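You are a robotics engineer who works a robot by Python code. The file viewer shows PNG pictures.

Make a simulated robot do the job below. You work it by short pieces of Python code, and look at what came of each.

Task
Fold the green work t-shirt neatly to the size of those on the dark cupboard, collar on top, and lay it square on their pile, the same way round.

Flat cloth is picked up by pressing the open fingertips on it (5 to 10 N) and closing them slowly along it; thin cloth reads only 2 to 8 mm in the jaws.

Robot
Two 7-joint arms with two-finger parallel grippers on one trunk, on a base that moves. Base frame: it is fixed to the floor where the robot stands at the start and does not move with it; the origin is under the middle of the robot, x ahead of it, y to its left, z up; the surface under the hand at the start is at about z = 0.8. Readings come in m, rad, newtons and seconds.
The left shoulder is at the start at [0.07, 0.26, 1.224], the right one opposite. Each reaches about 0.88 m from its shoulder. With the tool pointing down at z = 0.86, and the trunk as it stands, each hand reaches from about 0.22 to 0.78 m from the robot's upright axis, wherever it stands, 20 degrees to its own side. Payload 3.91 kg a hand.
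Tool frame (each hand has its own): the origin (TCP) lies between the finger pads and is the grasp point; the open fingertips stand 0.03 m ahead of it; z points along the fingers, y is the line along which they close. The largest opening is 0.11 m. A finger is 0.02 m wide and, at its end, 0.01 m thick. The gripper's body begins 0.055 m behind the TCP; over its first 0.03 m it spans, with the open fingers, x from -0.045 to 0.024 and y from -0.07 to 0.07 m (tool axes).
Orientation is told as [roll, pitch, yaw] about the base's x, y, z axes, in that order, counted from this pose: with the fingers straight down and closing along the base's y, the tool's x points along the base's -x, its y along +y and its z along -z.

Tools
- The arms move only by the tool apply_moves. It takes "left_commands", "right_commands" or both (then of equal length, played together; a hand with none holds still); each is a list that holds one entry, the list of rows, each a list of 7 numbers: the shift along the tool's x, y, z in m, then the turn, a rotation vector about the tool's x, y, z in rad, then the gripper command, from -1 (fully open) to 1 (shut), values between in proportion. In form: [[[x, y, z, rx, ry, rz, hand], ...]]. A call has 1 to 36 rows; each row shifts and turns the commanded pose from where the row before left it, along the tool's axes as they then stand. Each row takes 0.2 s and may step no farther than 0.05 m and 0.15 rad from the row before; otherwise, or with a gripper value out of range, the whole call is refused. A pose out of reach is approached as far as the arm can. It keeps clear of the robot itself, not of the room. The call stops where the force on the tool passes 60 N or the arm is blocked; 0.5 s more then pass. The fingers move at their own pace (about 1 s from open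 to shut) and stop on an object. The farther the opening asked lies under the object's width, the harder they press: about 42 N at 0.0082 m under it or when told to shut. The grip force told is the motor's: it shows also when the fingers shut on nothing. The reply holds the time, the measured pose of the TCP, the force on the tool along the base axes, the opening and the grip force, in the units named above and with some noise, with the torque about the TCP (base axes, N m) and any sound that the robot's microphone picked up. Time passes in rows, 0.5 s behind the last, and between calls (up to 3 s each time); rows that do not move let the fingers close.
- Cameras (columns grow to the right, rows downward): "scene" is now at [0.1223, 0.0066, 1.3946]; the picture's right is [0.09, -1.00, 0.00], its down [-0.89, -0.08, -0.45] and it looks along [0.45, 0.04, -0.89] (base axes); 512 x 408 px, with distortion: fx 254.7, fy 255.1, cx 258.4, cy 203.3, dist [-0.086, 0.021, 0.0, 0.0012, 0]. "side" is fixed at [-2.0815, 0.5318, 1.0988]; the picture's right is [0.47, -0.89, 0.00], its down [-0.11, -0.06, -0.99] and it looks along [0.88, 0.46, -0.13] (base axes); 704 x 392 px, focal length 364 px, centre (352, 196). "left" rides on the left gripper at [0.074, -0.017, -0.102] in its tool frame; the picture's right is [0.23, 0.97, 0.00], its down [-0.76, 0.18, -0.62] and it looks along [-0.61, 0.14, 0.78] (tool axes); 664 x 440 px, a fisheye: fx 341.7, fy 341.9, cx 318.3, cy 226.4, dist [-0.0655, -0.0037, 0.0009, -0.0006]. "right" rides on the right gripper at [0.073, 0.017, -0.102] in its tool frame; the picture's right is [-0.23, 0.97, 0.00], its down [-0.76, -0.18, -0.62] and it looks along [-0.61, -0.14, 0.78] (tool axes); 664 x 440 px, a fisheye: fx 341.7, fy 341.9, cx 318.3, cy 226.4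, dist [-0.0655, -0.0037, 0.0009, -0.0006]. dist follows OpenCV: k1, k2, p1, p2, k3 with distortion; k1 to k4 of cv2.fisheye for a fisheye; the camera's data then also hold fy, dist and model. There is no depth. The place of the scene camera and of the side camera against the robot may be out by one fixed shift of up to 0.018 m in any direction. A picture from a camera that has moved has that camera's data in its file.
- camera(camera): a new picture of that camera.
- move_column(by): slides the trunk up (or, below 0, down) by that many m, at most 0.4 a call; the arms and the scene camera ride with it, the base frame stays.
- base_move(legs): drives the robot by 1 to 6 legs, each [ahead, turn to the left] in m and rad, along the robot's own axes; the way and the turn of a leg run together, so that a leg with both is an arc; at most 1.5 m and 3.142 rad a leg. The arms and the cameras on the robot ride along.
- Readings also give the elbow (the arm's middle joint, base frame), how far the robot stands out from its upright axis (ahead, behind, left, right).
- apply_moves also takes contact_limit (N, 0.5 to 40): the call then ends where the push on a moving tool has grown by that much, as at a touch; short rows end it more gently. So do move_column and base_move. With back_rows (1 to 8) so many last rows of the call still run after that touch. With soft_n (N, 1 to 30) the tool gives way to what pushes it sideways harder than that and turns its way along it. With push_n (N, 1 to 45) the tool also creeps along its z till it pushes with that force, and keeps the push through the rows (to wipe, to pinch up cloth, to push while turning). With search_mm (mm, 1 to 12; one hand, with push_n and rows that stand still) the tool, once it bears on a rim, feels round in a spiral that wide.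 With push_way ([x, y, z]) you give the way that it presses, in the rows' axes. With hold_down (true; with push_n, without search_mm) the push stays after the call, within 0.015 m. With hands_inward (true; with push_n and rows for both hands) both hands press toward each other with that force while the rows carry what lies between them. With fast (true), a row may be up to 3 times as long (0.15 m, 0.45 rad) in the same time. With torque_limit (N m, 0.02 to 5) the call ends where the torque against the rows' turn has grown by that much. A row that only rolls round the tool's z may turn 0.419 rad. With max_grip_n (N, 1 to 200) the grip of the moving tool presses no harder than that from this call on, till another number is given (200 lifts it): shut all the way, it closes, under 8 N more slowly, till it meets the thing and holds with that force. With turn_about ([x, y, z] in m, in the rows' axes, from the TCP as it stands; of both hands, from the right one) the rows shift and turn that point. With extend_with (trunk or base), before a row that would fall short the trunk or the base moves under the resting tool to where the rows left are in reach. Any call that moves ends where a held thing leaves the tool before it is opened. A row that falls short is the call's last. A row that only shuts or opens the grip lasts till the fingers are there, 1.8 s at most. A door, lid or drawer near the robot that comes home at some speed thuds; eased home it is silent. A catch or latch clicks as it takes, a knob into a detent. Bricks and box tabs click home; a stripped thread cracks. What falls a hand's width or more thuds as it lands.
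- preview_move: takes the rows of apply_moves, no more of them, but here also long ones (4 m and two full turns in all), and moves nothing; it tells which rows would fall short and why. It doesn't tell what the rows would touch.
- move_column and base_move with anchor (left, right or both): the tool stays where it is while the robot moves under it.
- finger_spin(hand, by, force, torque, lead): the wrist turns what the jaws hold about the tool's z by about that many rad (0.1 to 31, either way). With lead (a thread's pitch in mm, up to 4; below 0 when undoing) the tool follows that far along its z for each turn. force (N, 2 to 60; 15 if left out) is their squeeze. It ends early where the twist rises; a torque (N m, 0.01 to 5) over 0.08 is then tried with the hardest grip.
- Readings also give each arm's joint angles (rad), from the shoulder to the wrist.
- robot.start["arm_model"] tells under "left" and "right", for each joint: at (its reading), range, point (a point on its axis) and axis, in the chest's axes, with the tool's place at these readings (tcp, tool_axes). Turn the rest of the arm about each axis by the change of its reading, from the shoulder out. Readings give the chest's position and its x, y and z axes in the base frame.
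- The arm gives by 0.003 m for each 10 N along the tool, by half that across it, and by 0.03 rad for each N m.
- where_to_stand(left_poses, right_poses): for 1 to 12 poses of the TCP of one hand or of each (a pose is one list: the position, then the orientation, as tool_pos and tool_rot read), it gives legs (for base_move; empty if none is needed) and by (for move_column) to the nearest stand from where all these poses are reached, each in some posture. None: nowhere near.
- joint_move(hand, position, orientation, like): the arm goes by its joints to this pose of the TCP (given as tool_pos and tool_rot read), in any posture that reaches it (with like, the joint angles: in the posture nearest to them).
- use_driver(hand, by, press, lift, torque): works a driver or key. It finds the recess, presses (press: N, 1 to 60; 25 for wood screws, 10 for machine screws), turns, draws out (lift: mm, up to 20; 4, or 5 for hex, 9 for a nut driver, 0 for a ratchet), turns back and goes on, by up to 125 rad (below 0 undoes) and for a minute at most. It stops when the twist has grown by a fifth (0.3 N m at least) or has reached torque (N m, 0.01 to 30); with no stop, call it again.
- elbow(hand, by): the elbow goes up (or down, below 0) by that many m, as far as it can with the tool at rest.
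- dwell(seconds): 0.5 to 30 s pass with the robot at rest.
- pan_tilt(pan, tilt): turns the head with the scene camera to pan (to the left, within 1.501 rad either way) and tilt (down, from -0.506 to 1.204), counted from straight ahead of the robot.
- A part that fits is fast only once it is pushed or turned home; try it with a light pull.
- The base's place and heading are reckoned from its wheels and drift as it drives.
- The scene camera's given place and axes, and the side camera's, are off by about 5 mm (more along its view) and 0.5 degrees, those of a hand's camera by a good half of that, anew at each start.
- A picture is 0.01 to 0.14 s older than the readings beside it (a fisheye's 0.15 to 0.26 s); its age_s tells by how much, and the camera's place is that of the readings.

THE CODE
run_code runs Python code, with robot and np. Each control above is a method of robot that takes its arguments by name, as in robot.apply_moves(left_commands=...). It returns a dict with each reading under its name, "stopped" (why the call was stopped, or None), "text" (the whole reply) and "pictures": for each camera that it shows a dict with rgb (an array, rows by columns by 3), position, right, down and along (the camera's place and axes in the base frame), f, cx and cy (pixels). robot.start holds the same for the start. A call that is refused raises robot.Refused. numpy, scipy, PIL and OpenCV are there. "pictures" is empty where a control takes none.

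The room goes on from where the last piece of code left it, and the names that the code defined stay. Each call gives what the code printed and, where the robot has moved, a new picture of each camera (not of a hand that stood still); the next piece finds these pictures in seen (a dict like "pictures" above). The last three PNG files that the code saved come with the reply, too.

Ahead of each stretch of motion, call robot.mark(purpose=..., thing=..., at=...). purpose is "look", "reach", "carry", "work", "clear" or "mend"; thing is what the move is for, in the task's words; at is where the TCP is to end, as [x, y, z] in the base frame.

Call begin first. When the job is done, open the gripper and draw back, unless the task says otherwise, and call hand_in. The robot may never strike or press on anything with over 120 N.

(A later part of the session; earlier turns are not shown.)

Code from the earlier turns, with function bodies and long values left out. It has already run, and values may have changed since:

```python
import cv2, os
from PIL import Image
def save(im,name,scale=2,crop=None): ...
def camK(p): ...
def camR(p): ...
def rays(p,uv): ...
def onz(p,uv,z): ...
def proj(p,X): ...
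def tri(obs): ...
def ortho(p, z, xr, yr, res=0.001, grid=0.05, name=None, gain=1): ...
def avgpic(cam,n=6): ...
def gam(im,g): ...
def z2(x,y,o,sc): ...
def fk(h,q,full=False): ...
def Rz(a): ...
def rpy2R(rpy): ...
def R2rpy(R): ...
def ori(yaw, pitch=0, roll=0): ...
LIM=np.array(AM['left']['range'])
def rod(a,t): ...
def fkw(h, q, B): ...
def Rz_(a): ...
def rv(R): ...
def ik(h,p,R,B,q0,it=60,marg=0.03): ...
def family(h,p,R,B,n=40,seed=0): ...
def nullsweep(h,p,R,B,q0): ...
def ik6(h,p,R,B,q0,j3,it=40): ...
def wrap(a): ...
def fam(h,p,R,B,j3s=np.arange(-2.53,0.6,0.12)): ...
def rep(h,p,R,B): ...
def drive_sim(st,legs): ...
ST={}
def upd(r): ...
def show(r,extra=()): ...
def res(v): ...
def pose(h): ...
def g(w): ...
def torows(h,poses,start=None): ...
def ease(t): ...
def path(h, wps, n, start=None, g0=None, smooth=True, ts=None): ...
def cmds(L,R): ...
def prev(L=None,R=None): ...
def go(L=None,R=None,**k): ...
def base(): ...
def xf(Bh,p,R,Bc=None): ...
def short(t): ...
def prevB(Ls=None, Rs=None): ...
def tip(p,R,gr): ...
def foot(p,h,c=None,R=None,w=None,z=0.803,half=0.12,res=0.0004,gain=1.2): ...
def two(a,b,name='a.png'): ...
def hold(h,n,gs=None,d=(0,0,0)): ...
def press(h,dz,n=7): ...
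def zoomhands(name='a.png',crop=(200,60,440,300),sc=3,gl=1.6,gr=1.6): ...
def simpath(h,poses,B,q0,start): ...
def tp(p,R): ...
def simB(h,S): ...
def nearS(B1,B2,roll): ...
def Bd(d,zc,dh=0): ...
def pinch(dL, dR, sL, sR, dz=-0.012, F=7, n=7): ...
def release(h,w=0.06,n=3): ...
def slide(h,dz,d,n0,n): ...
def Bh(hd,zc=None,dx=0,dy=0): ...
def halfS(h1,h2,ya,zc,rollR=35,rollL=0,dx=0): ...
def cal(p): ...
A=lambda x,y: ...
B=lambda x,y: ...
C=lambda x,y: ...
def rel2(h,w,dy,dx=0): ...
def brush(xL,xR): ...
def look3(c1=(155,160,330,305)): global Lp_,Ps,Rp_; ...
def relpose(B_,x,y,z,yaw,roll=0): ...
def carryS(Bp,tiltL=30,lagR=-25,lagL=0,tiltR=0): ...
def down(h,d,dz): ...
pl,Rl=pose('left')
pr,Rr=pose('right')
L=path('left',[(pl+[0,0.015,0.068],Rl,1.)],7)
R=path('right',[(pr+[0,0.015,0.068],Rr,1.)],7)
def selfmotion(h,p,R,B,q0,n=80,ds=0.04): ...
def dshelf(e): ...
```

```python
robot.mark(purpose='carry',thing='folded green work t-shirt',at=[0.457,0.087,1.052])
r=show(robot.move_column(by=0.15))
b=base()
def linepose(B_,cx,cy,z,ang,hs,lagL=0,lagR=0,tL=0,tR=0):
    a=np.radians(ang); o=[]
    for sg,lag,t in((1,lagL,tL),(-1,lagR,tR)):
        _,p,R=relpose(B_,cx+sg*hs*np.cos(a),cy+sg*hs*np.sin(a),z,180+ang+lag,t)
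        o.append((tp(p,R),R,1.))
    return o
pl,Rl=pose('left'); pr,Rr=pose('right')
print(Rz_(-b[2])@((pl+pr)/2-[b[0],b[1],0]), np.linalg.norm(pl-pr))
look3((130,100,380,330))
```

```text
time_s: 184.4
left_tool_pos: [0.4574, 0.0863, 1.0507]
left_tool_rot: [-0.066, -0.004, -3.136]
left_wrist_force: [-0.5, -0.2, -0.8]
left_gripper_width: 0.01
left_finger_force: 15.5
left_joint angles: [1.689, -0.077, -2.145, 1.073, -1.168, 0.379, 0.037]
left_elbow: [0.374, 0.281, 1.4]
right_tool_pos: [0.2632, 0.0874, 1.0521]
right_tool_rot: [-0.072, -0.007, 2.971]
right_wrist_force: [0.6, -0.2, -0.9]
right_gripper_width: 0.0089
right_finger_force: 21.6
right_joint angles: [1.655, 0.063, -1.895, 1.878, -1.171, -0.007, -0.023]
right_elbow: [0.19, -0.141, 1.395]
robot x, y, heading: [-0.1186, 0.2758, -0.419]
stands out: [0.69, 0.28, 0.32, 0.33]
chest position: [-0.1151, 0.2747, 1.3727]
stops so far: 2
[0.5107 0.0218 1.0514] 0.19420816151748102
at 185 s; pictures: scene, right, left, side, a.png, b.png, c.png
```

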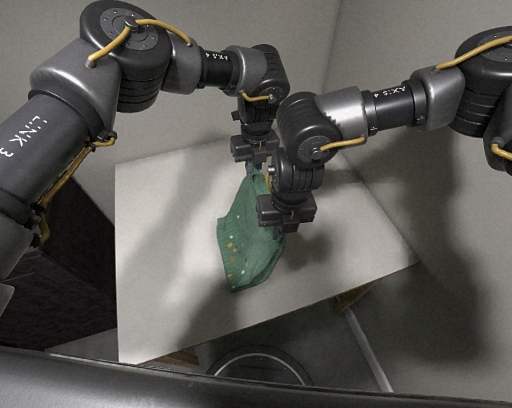

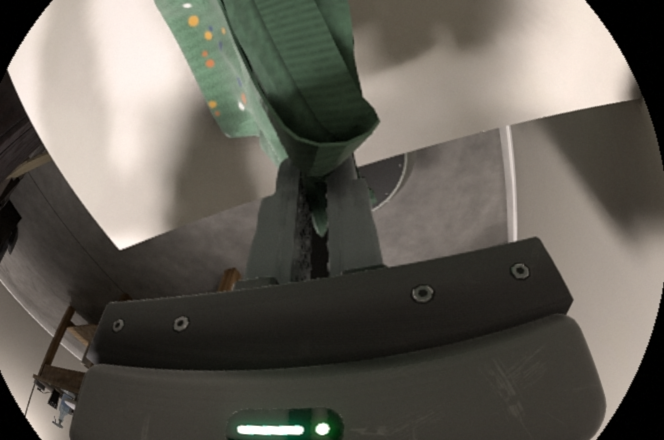

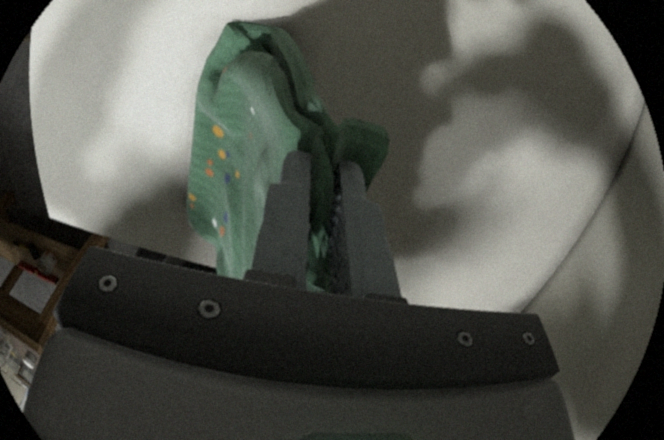

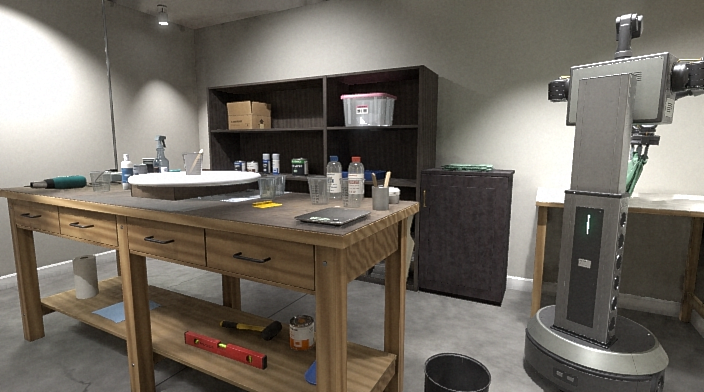

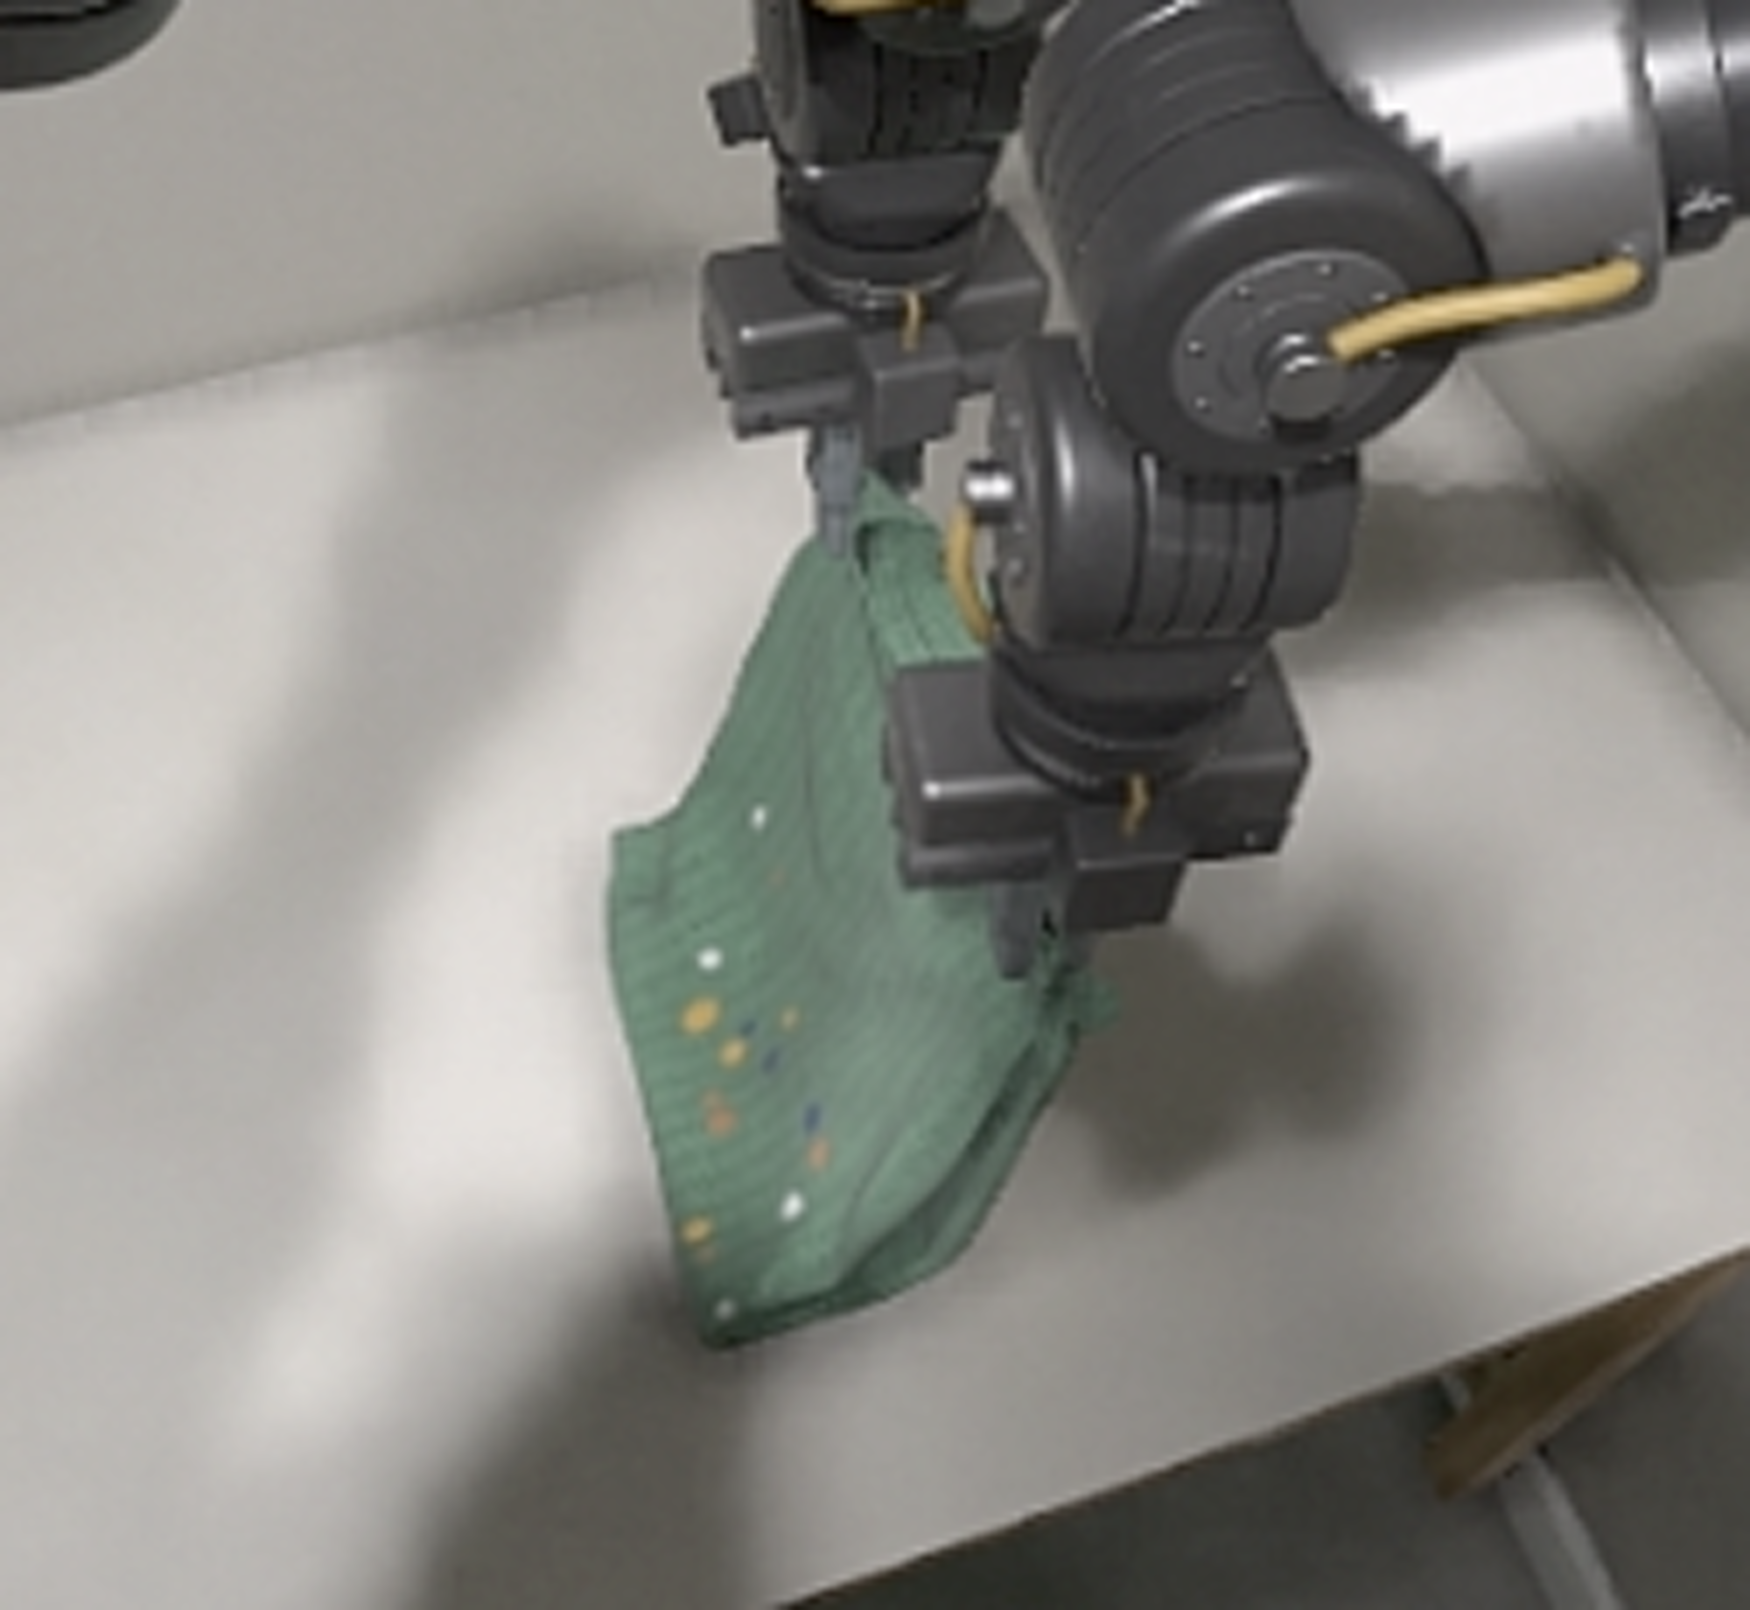

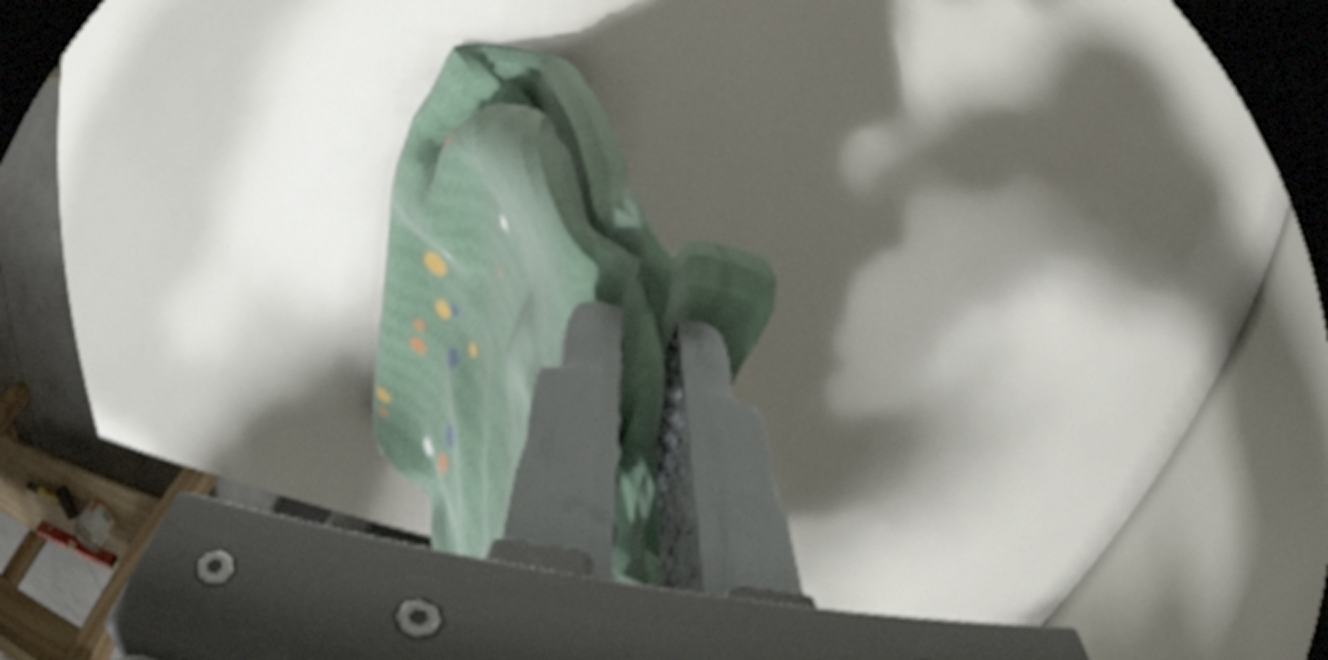

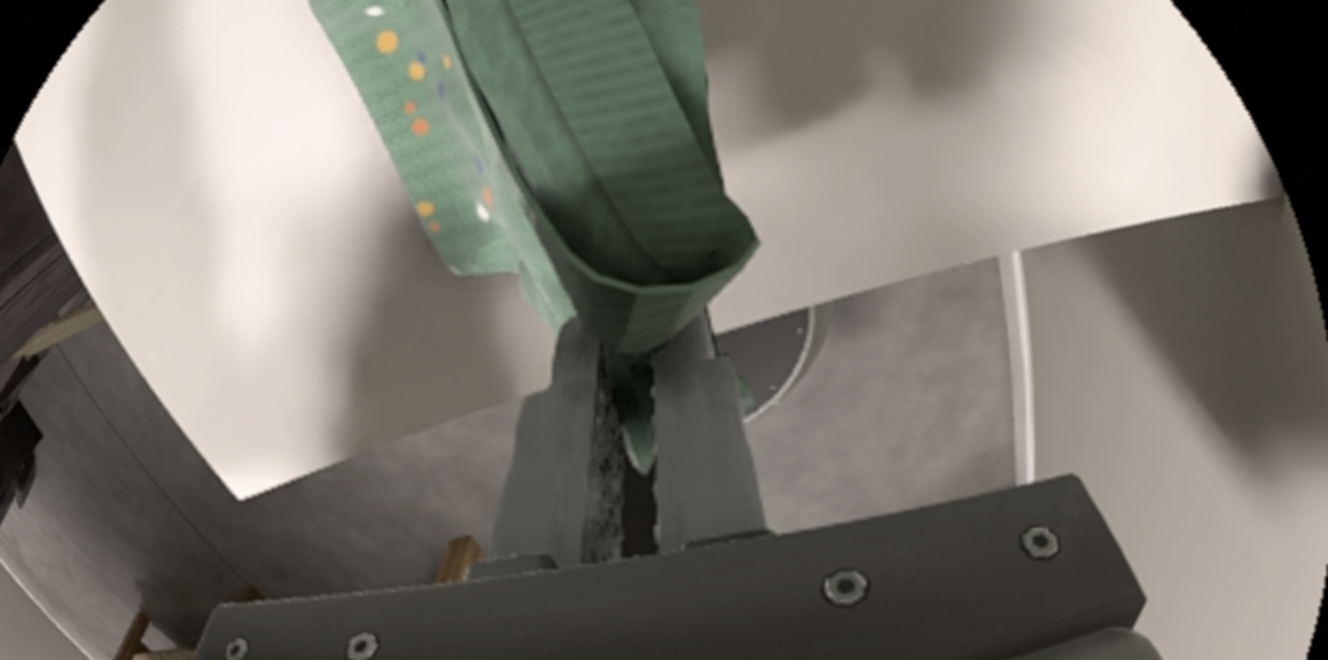

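```python
b=base()
def turnpath(cx,cy,ang,zt=1.275,tL=-12,tR=-8,lagL=-3,lagR=-14,n=26,hs=0.098):
    W=[linepose(b,0.505,0.035,1.09,28,0.097,0,-10,-4,-4),
       linepose(b,0.475,0.03,1.18,57,hs,0,-10,-5,-5),
       linepose(b,0.46,0.0+0.25*cy,1.245,92,hs,lagL/2,-12,tL/2,-6),
       linepose(b,cx,cy,zt,ang,hs,lagL,lagR,tL,tR)]
    ts=[0,0.13,0.36,0.64,1]
    return path('left',[w[0] for w in W],n,ts=ts),path('right',[w[1] for w in W],n,ts=ts)
for args in [(0.48,-0.02,125),(0.47,-0.08,130),(0.46,-0.12,135),(0.45,-0.16,138)]:
    L,R=turnpath(*args); print(args); prev(L,R)
    for h,S in(('left',L),('right',R)):
        o=simpath(h,S,b,ST[h+'_joint angles'],pose(h)); el=np.array([x[2][3] for x in o])
        print('  ',h,np.round(o[-1][0],2),'err',round(max(x[1] for x in o),3),'elbow end',np.round(el[-1],3),'rel',np.round(Rz_(-b[2])@(el[-1]-[b[0],b[1],0]),3),'min y',round(el[:,1].min(),3))
```

```text
(0.48, -0.02, 125)
left_commands 26 max step 0.023 0.101
right_commands 26 max step 0.02 0.101
PREVIEW: every row is in reach
   left [ 2.03  0.26 -1.54  1.84 -1.45  0.64  2.21] err 0.0 elbow end [0.387 0.41  1.54 ] rel [0.404 0.327 1.54 ] min y 0.284
   right [ 2.22  0.04 -2.12  1.37 -1.34  0.84 -2.32] err 0.0 elbow end [ 0.131 -0.109  1.59 ] rel [ 0.381 -0.251  1.59 ] min y -0.19
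(0.47, -0.08, 130)
left_commands 26 max step 0.024 0.101
right_commands 26 max step 0.02 0.101
PREVIEW: every row is in reach
   left [ 2.01  0.11 -1.48  1.78 -1.44  0.6   2.41] err 0.0 elbow end [0.372 0.356 1.537] rel [0.412 0.272 1.537] min y 0.284
   right [ 2.24  0.17 -2.12  1.47 -1.36  0.79 -2.45] err 0.0 elbow end [ 0.108 -0.151  1.594] rel [ 0.376 -0.298  1.594] min y -0.197
(0.46, -0.12, 135)
left_commands 26 max step 0.024 0.101
right_commands 26 max step 0.02 0.101
PREVIEW: every row is in reach
   left [ 2.    0.01 -1.44  1.74 -1.43  0.57  2.57] err 0.0 elbow end [0.356 0.319 1.534] rel [0.412 0.232 1.534] min y 0.284
   right [ 2.25  0.24 -2.14  1.53 -1.37  0.75 -2.56] err 0.0 elbow end [ 0.091 -0.173  1.596] rel [ 0.37  -0.326  1.596] min y -0.204
(0.45, -0.16, 138)
left_commands 26 max step 0.024 0.101
right_commands 26 max step 0.021 0.101
PREVIEW: every row is in reach
   left [ 2.   -0.1  -1.42  1.66 -1.43  0.54  2.66] err 0.0 elbow end [0.334 0.284 1.533] rel [0.407 0.191 1.533] min y 0.284
   right [ 2.27  0.32 -2.15  1.59 -1.39  0.72 -2.65] err 0.0 elbow end [ 0.07  -0.198  1.596] rel [ 0.362 -0.356  1.596] min y -0.212
at 188 s; pictures: scene, side
```

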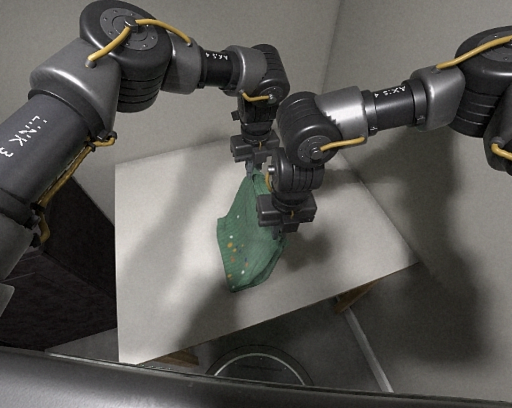

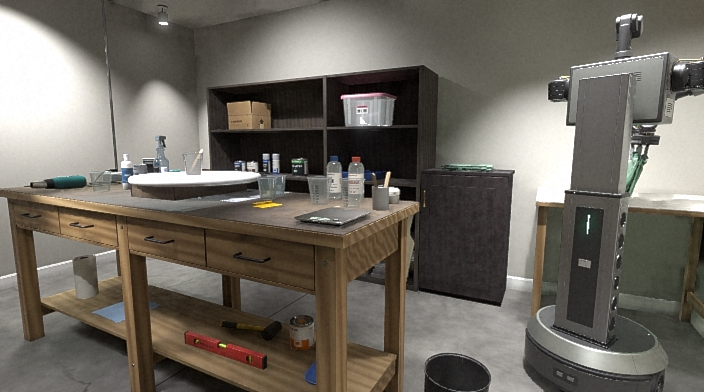

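```python
L,R=turnpath(0.445,-0.19,140,tL=-16,tR=-8,lagL=-4,lagR=-15,n=28)
t=prev(L,R)
for h,S in(('left',L),('right',R)):
    o=simpath(h,S,b,ST[h+'_joint angles'],pose(h)); el=np.array([x[2][3] for x in o]); print(h,np.round(o[-1][0],2),round(max(x[1] for x in o),3),np.round(el[-1],3),el[:,1].min(),np.round(S[-1][0],3))
d=[np.linalg.norm((a[0]+0.03*a[1][:,2])-(c[0]+0.03*c[1][:,2])) for a,c in zip(L,R)]; print(np.round(d,3))
if 'every row is in reach' in t and min(d)>0.185 and max(d)<0.203:
    robot.mark(purpose='carry',thing='folded green work t-shirt',at=[float(x) for x in L[-1][0]])
    r=go(L,R)
```

```text
left_commands 28 max step 0.022 0.096
right_commands 28 max step 0.021 0.094
PREVIEW: every row is in reach
left [ 1.97 -0.15 -1.4   1.58 -1.4   0.54  2.67] 0.0 [0.328 0.267 1.522] 0.2666031444691853 [0.179 0.011 1.304]
right [ 2.28  0.38 -2.17  1.62 -1.41  0.7  -2.71] 0.0 [ 0.056 -0.214  1.595] -0.21944850583969172 [ 0.261 -0.167  1.305]
[0.194 0.194 0.194 0.194 0.194 0.194 0.194 0.195 0.196 0.197 0.195 0.193 0.191 0.191 0.192 0.193 0.196 0.197 0.198 0.197 0.196 0.195 0.194 0.194 0.194 0.194
 0.195 0.196]
left_commands 28 max step 0.022 0.096
right_commands 28 max step 0.021 0.094
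time_s: 197.4
left_tool_pos: [0.1776, 0.012, 1.3045]
left_tool_rot: [-0.279, 0.0, -1.19]
left_wrist_force: [-0.2, 0.1, -0.6]
left_gripper_width: 0.0078
left_finger_force: 22.6
left_joint angles: [2.08, -0.129, -1.555, 1.627, -1.19, 0.632, 2.74]
left_elbow: [0.317, 0.279, 1.555]
right_tool_pos: [0.258, -0.1665, 1.3073]
right_tool_rot: [-0.134, -0.004, -1.384]
right_wrist_force: [0.0, -0.6, -0.5]
right_gripper_width: 0.0078
right_finger_force: 16.1
right_joint angles: [2.356, 0.344, -2.302, 1.658, -1.255, 0.759, -2.648]
right_elbow: [0.046, -0.199, 1.616]
left joints allow a turn about the tool's z of: [5.236, -0.349]
right joints allow a turn about the tool's z of: [5.585, -0.349]
robot x, y, heading: [-0.1186, 0.2758, -0.419]
stands out: [0.6, 0.28, 0.32, 0.45]
chest position: [-0.116, 0.2748, 1.3733]
stops so far: 2
at 197 s; pictures: scene, right, left, side
```

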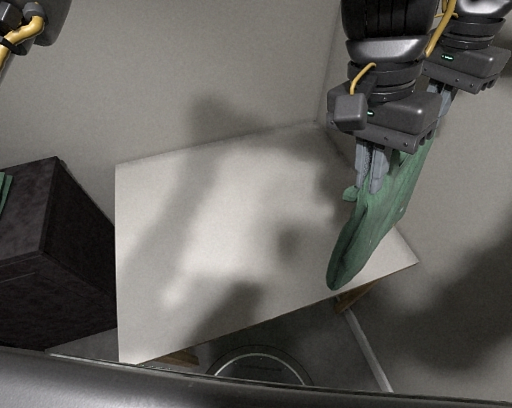

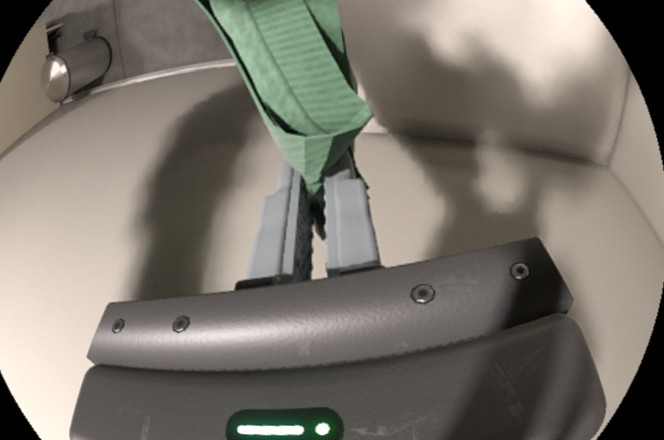

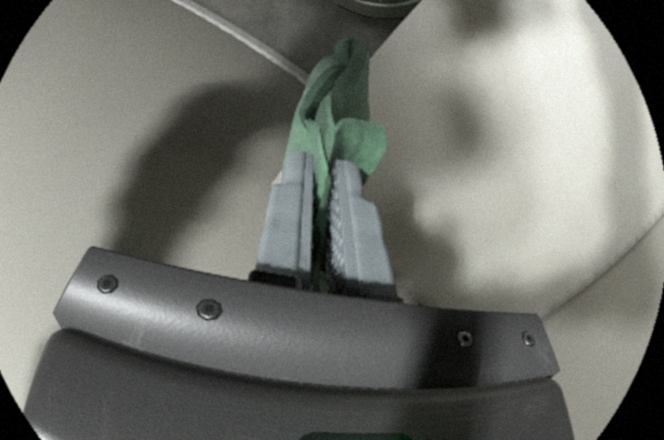

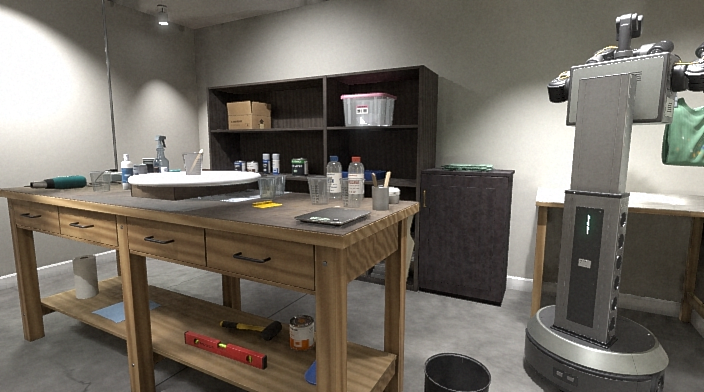

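```python
Ps=avgpic('scene',10); Sd=avgpic('side',12)
a=cv2.resize(gam(Ps['rgb'][90:310,300:470],1.5),None,fx=5,fy=5,interpolation=cv2.INTER_CUBIC)
c=cv2.resize(gam(Sd['rgb'][70:180,634:704],1.3),None,fx=10,fy=10,interpolation=cv2.INTER_CUBIC)
two(a,c,'a.png')
zoomhands('b.png',crop=(200,0,440,280),sc=3,gl=1.4,gr=1.2)
print(robot.camera(camera='left')['text'])
```

```text
taken
at 199 s; pictures: a.png, b.png
```

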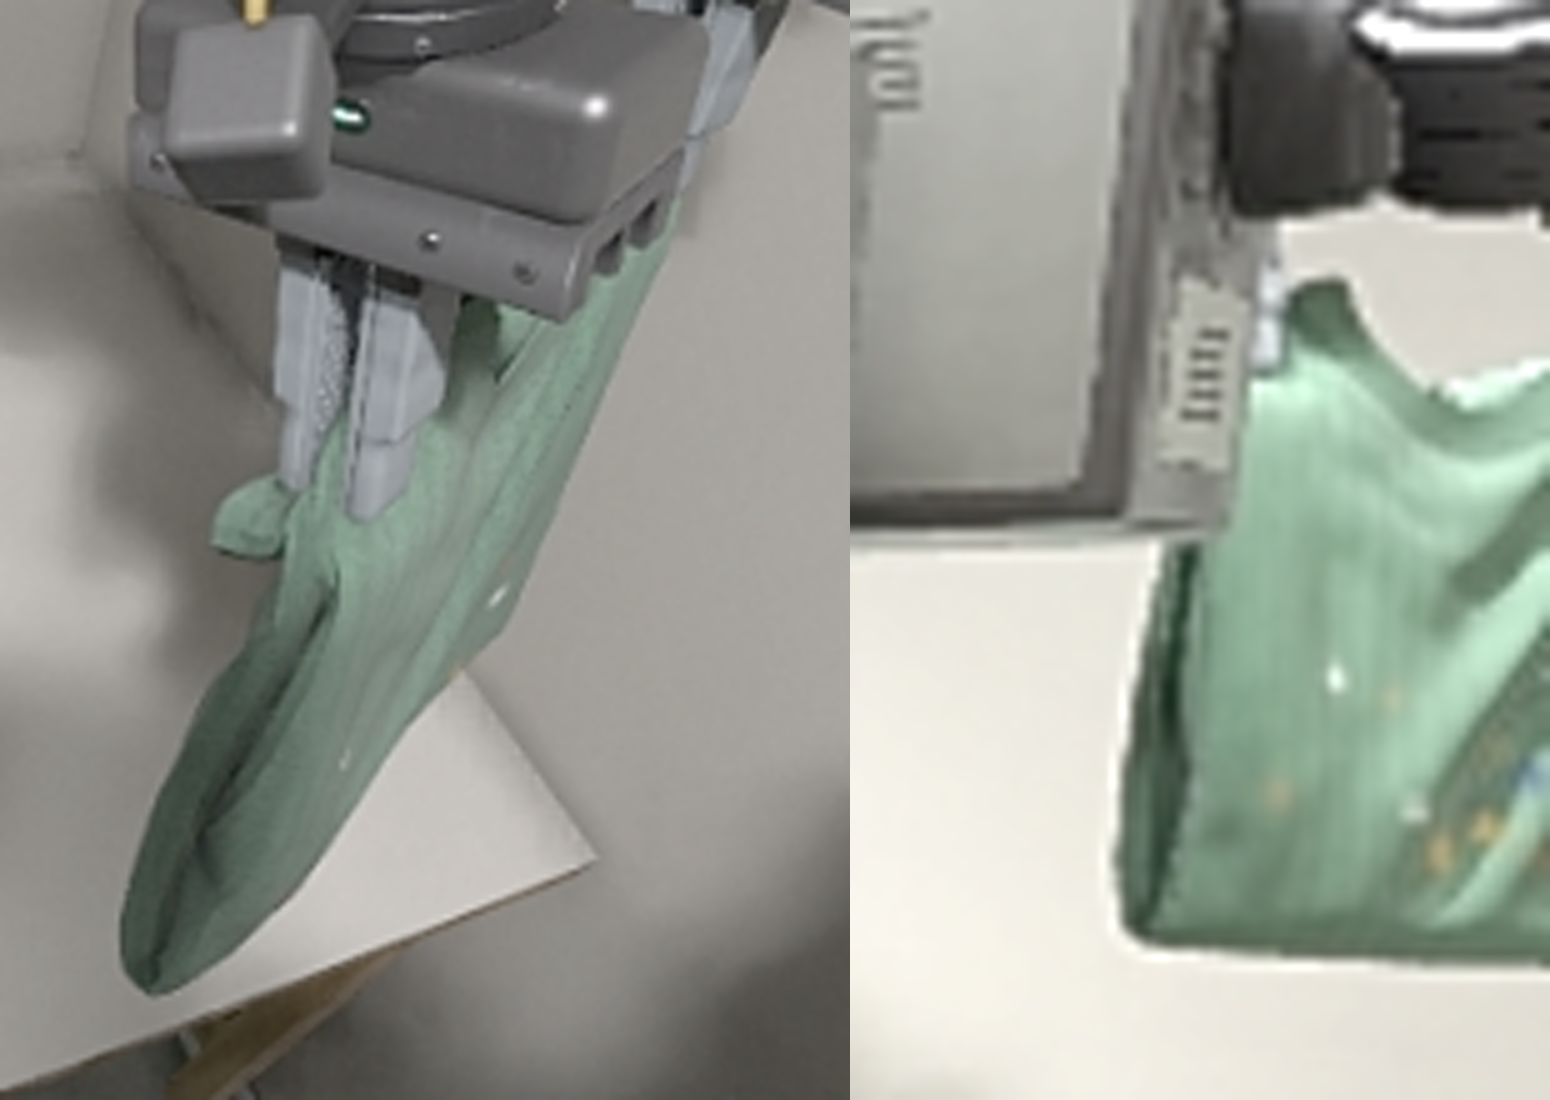

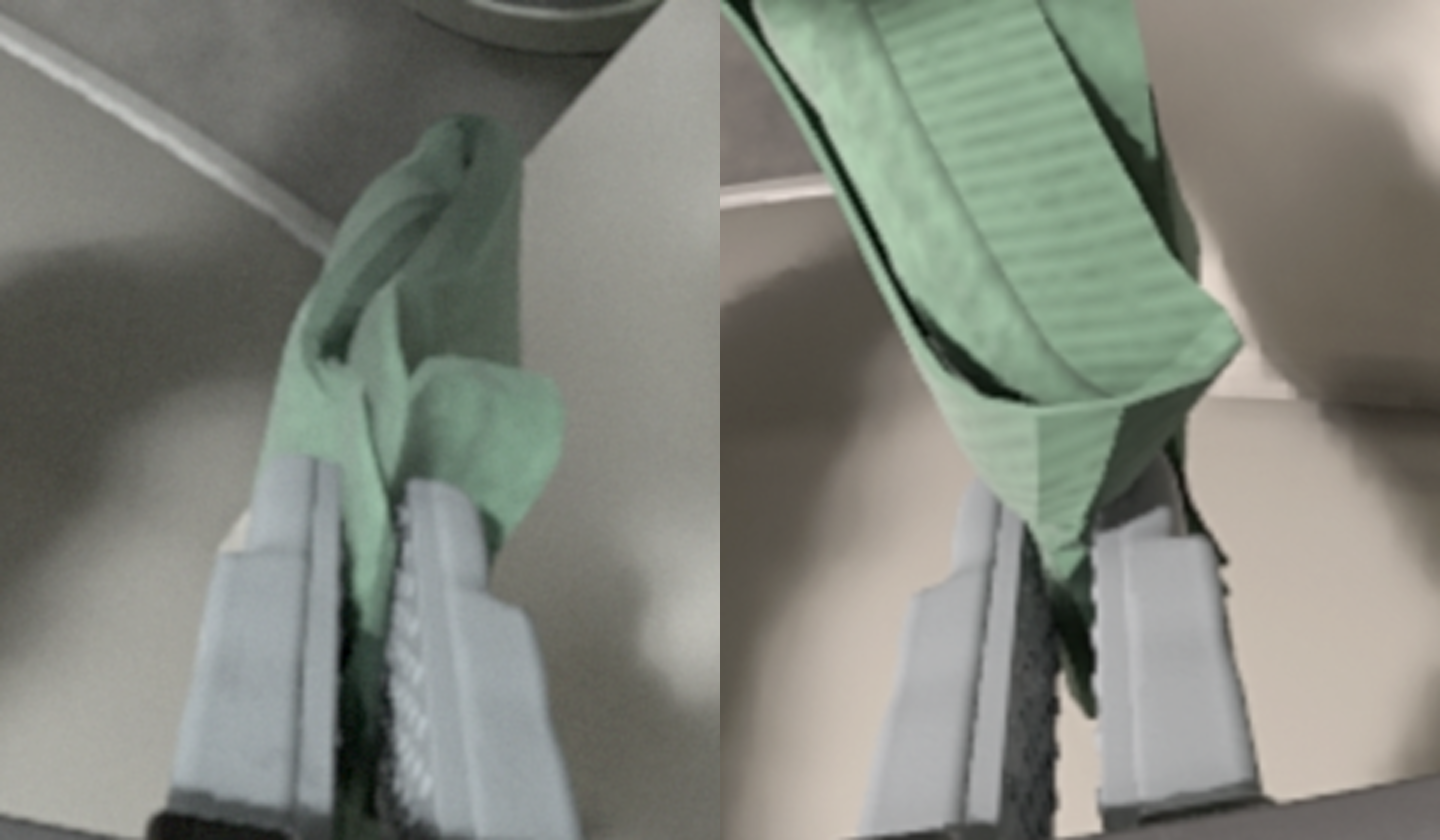

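```python
st=tuple(ST['robot x, y, heading'])
legs=[[-0.04,2.11],[0.292,-0.12],[0.452,-1.38],[0.035,0.355]]
tr=drive_sim(st,legs)
dl=np.hypot(np.maximum(0,np.maximum(0.165-tr[:,0],tr[:,0]-0.205)),np.maximum(0,np.maximum(0.505-tr[:,1],tr[:,1]-0.545)))
print(np.round(tr[19::20],3),np.degrees(tr[-1,2]),dl.min())
b=base(); relL=Rz_(-b[2])@(pose('left')[0]-[b[0],b[1],0]); atL=Rz_(tr[-1,2])@relL+[tr[-1,0],tr[-1,1],0]; print(atL)
if dl.min()>0.318 and abs(tr[-1,0]-0.13)<0.015 and abs(tr[-1,1]-0.875)<0.015:
    robot.mark(purpose='carry',thing='folded green work t-shirt',at=[float(x) for x in atL])
    r=show(robot.base_move(legs=legs))
```

```text
[[-0.145  0.256  1.691]
 [-0.163  0.547  1.571]
 [ 0.103  0.869  0.191]
 [ 0.135  0.882  0.546]] 31.283495614143312 0.32730342242585275
[0.5184 0.9735 1.3045]
time_s: 211.6
left_tool_pos: [0.477, 0.9928, 1.3049]
left_tool_rot: [-0.279, 0.0, -0.199]
left_wrist_force: [0.3, 0.0, -0.6]
left_gripper_width: 0.007
left_finger_force: 17.7
left_joint angles: [2.082, -0.129, -1.553, 1.625, -1.194, 0.632, 2.738]
left_elbow: [0.33, 1.254, 1.555]
right_tool_pos: [0.6702, 0.9628, 1.3071]
right_tool_rot: [-0.134, -0.009, -0.388]
right_wrist_force: [0.4, 0.2, -0.3]
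right_gripper_width: 0.0059
right_finger_force: 15.7
right_joint angles: [2.358, 0.344, -2.3, 1.662, -1.255, 0.754, -2.649]
right_elbow: [0.581, 0.767, 1.617]
robot x, y, heading: [0.099, 0.8893, 0.572]
stands out: [0.6, 0.28, 0.32, 0.44]
chest position: [0.0964, 0.8908, 1.3733]
stops so far: 2
cut short: leg 3
at 212 s; pictures: scene, right, left, side
```

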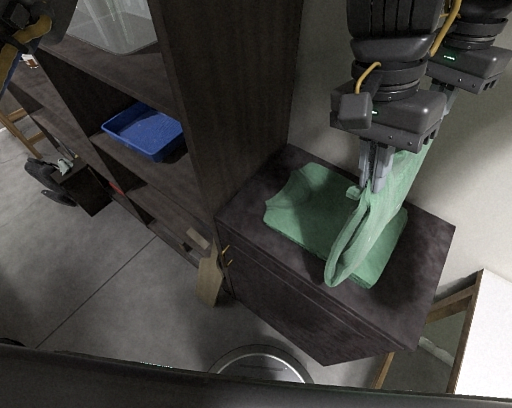

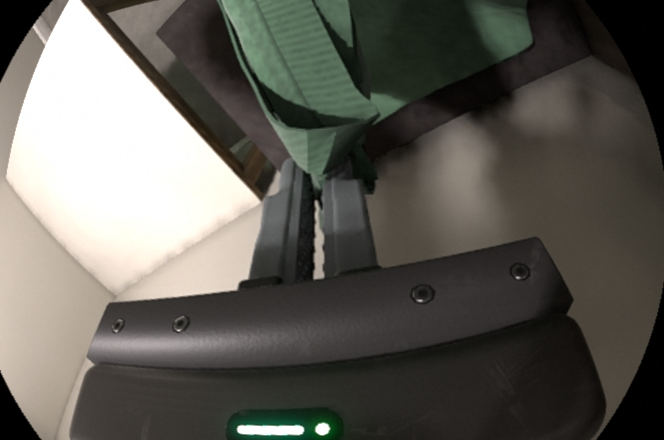

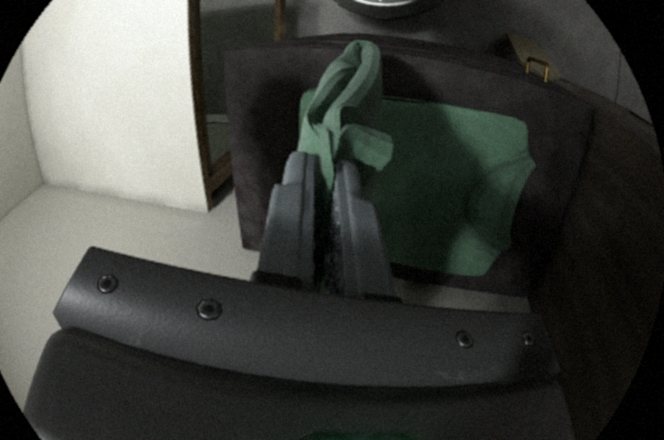

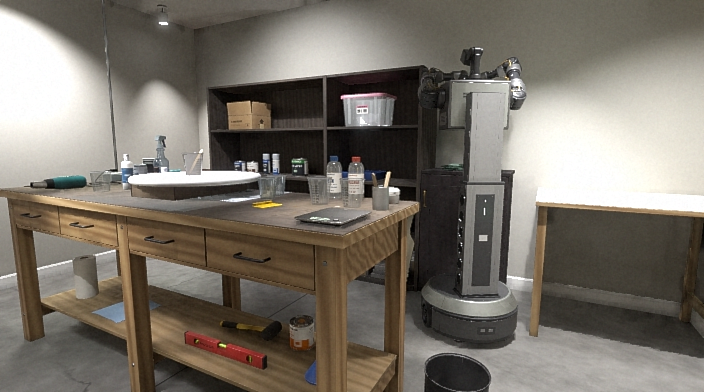

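```python
print(r['text'][-600:])
Ps=avgpic('scene',8); Lp_=avgpic('left',10); Rp_=avgpic('right',6)
A=ortho(Lp_,0.962,(0.42,0.92),(0.70,1.36),res=0.001,gain=2.0); B_=ortho(Ps,0.974,(0.42,0.92),(0.70,1.36),res=0.001,gain=1.5); C=ortho(Rp_,0.962,(0.42,0.92),(0.70,1.36),res=0.001,gain=1.5)
Image.fromarray(np.vstack([np.hstack([A,B_]),np.hstack([C,np.zeros_like(C)])])).save('a.png')
save(gam(Ps['rgb'],1.5),'b.png',5,(200,100,470,330))
two(cv2.resize(gam(Lp_['rgb'][0:280,200:440],1.9),None,fx=3,fy=3,interpolation=cv2.INTER_CUBIC),cv2.resize(gam(Rp_['rgb'][0:280,200:440],1.6),None,fx=3,fy=3,interpolation=cv2.INTER_CUBIC),'c.png')
```

```text
, 1.3071]
right_tool_rot: [-0.134, -0.009, -0.388]
right_wrist_force: [0.4, 0.2, -0.3]
right_torque: [0.0, 0.07, -0.04]
right_gripper_width: 0.0059
right_finger_force: 15.7
right_joint angles: [2.358, 0.344, -2.3, 1.662, -1.255, 0.754, -2.649]
right_elbow: [0.581, 0.767, 1.617]
trunk travel left (down, up): [-0.883, 0.057]
robot x, y, heading: [0.099, 0.8893, 0.572]
stands out: [0.6, 0.28, 0.32, 0.44]
chest position: [0.0964, 0.8908, 1.3733]
chest axes: [[0.8414, 0.5405, -0.0008], [-0.5405, 0.8414, -0.0006], [0.0003, 0.0009, 1.0]]
head pan, tilt: [0.101, 0.949]
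stops so far: 2
cut short: leg 3
at 214 s; pictures: a.png, b.png, c.png
```

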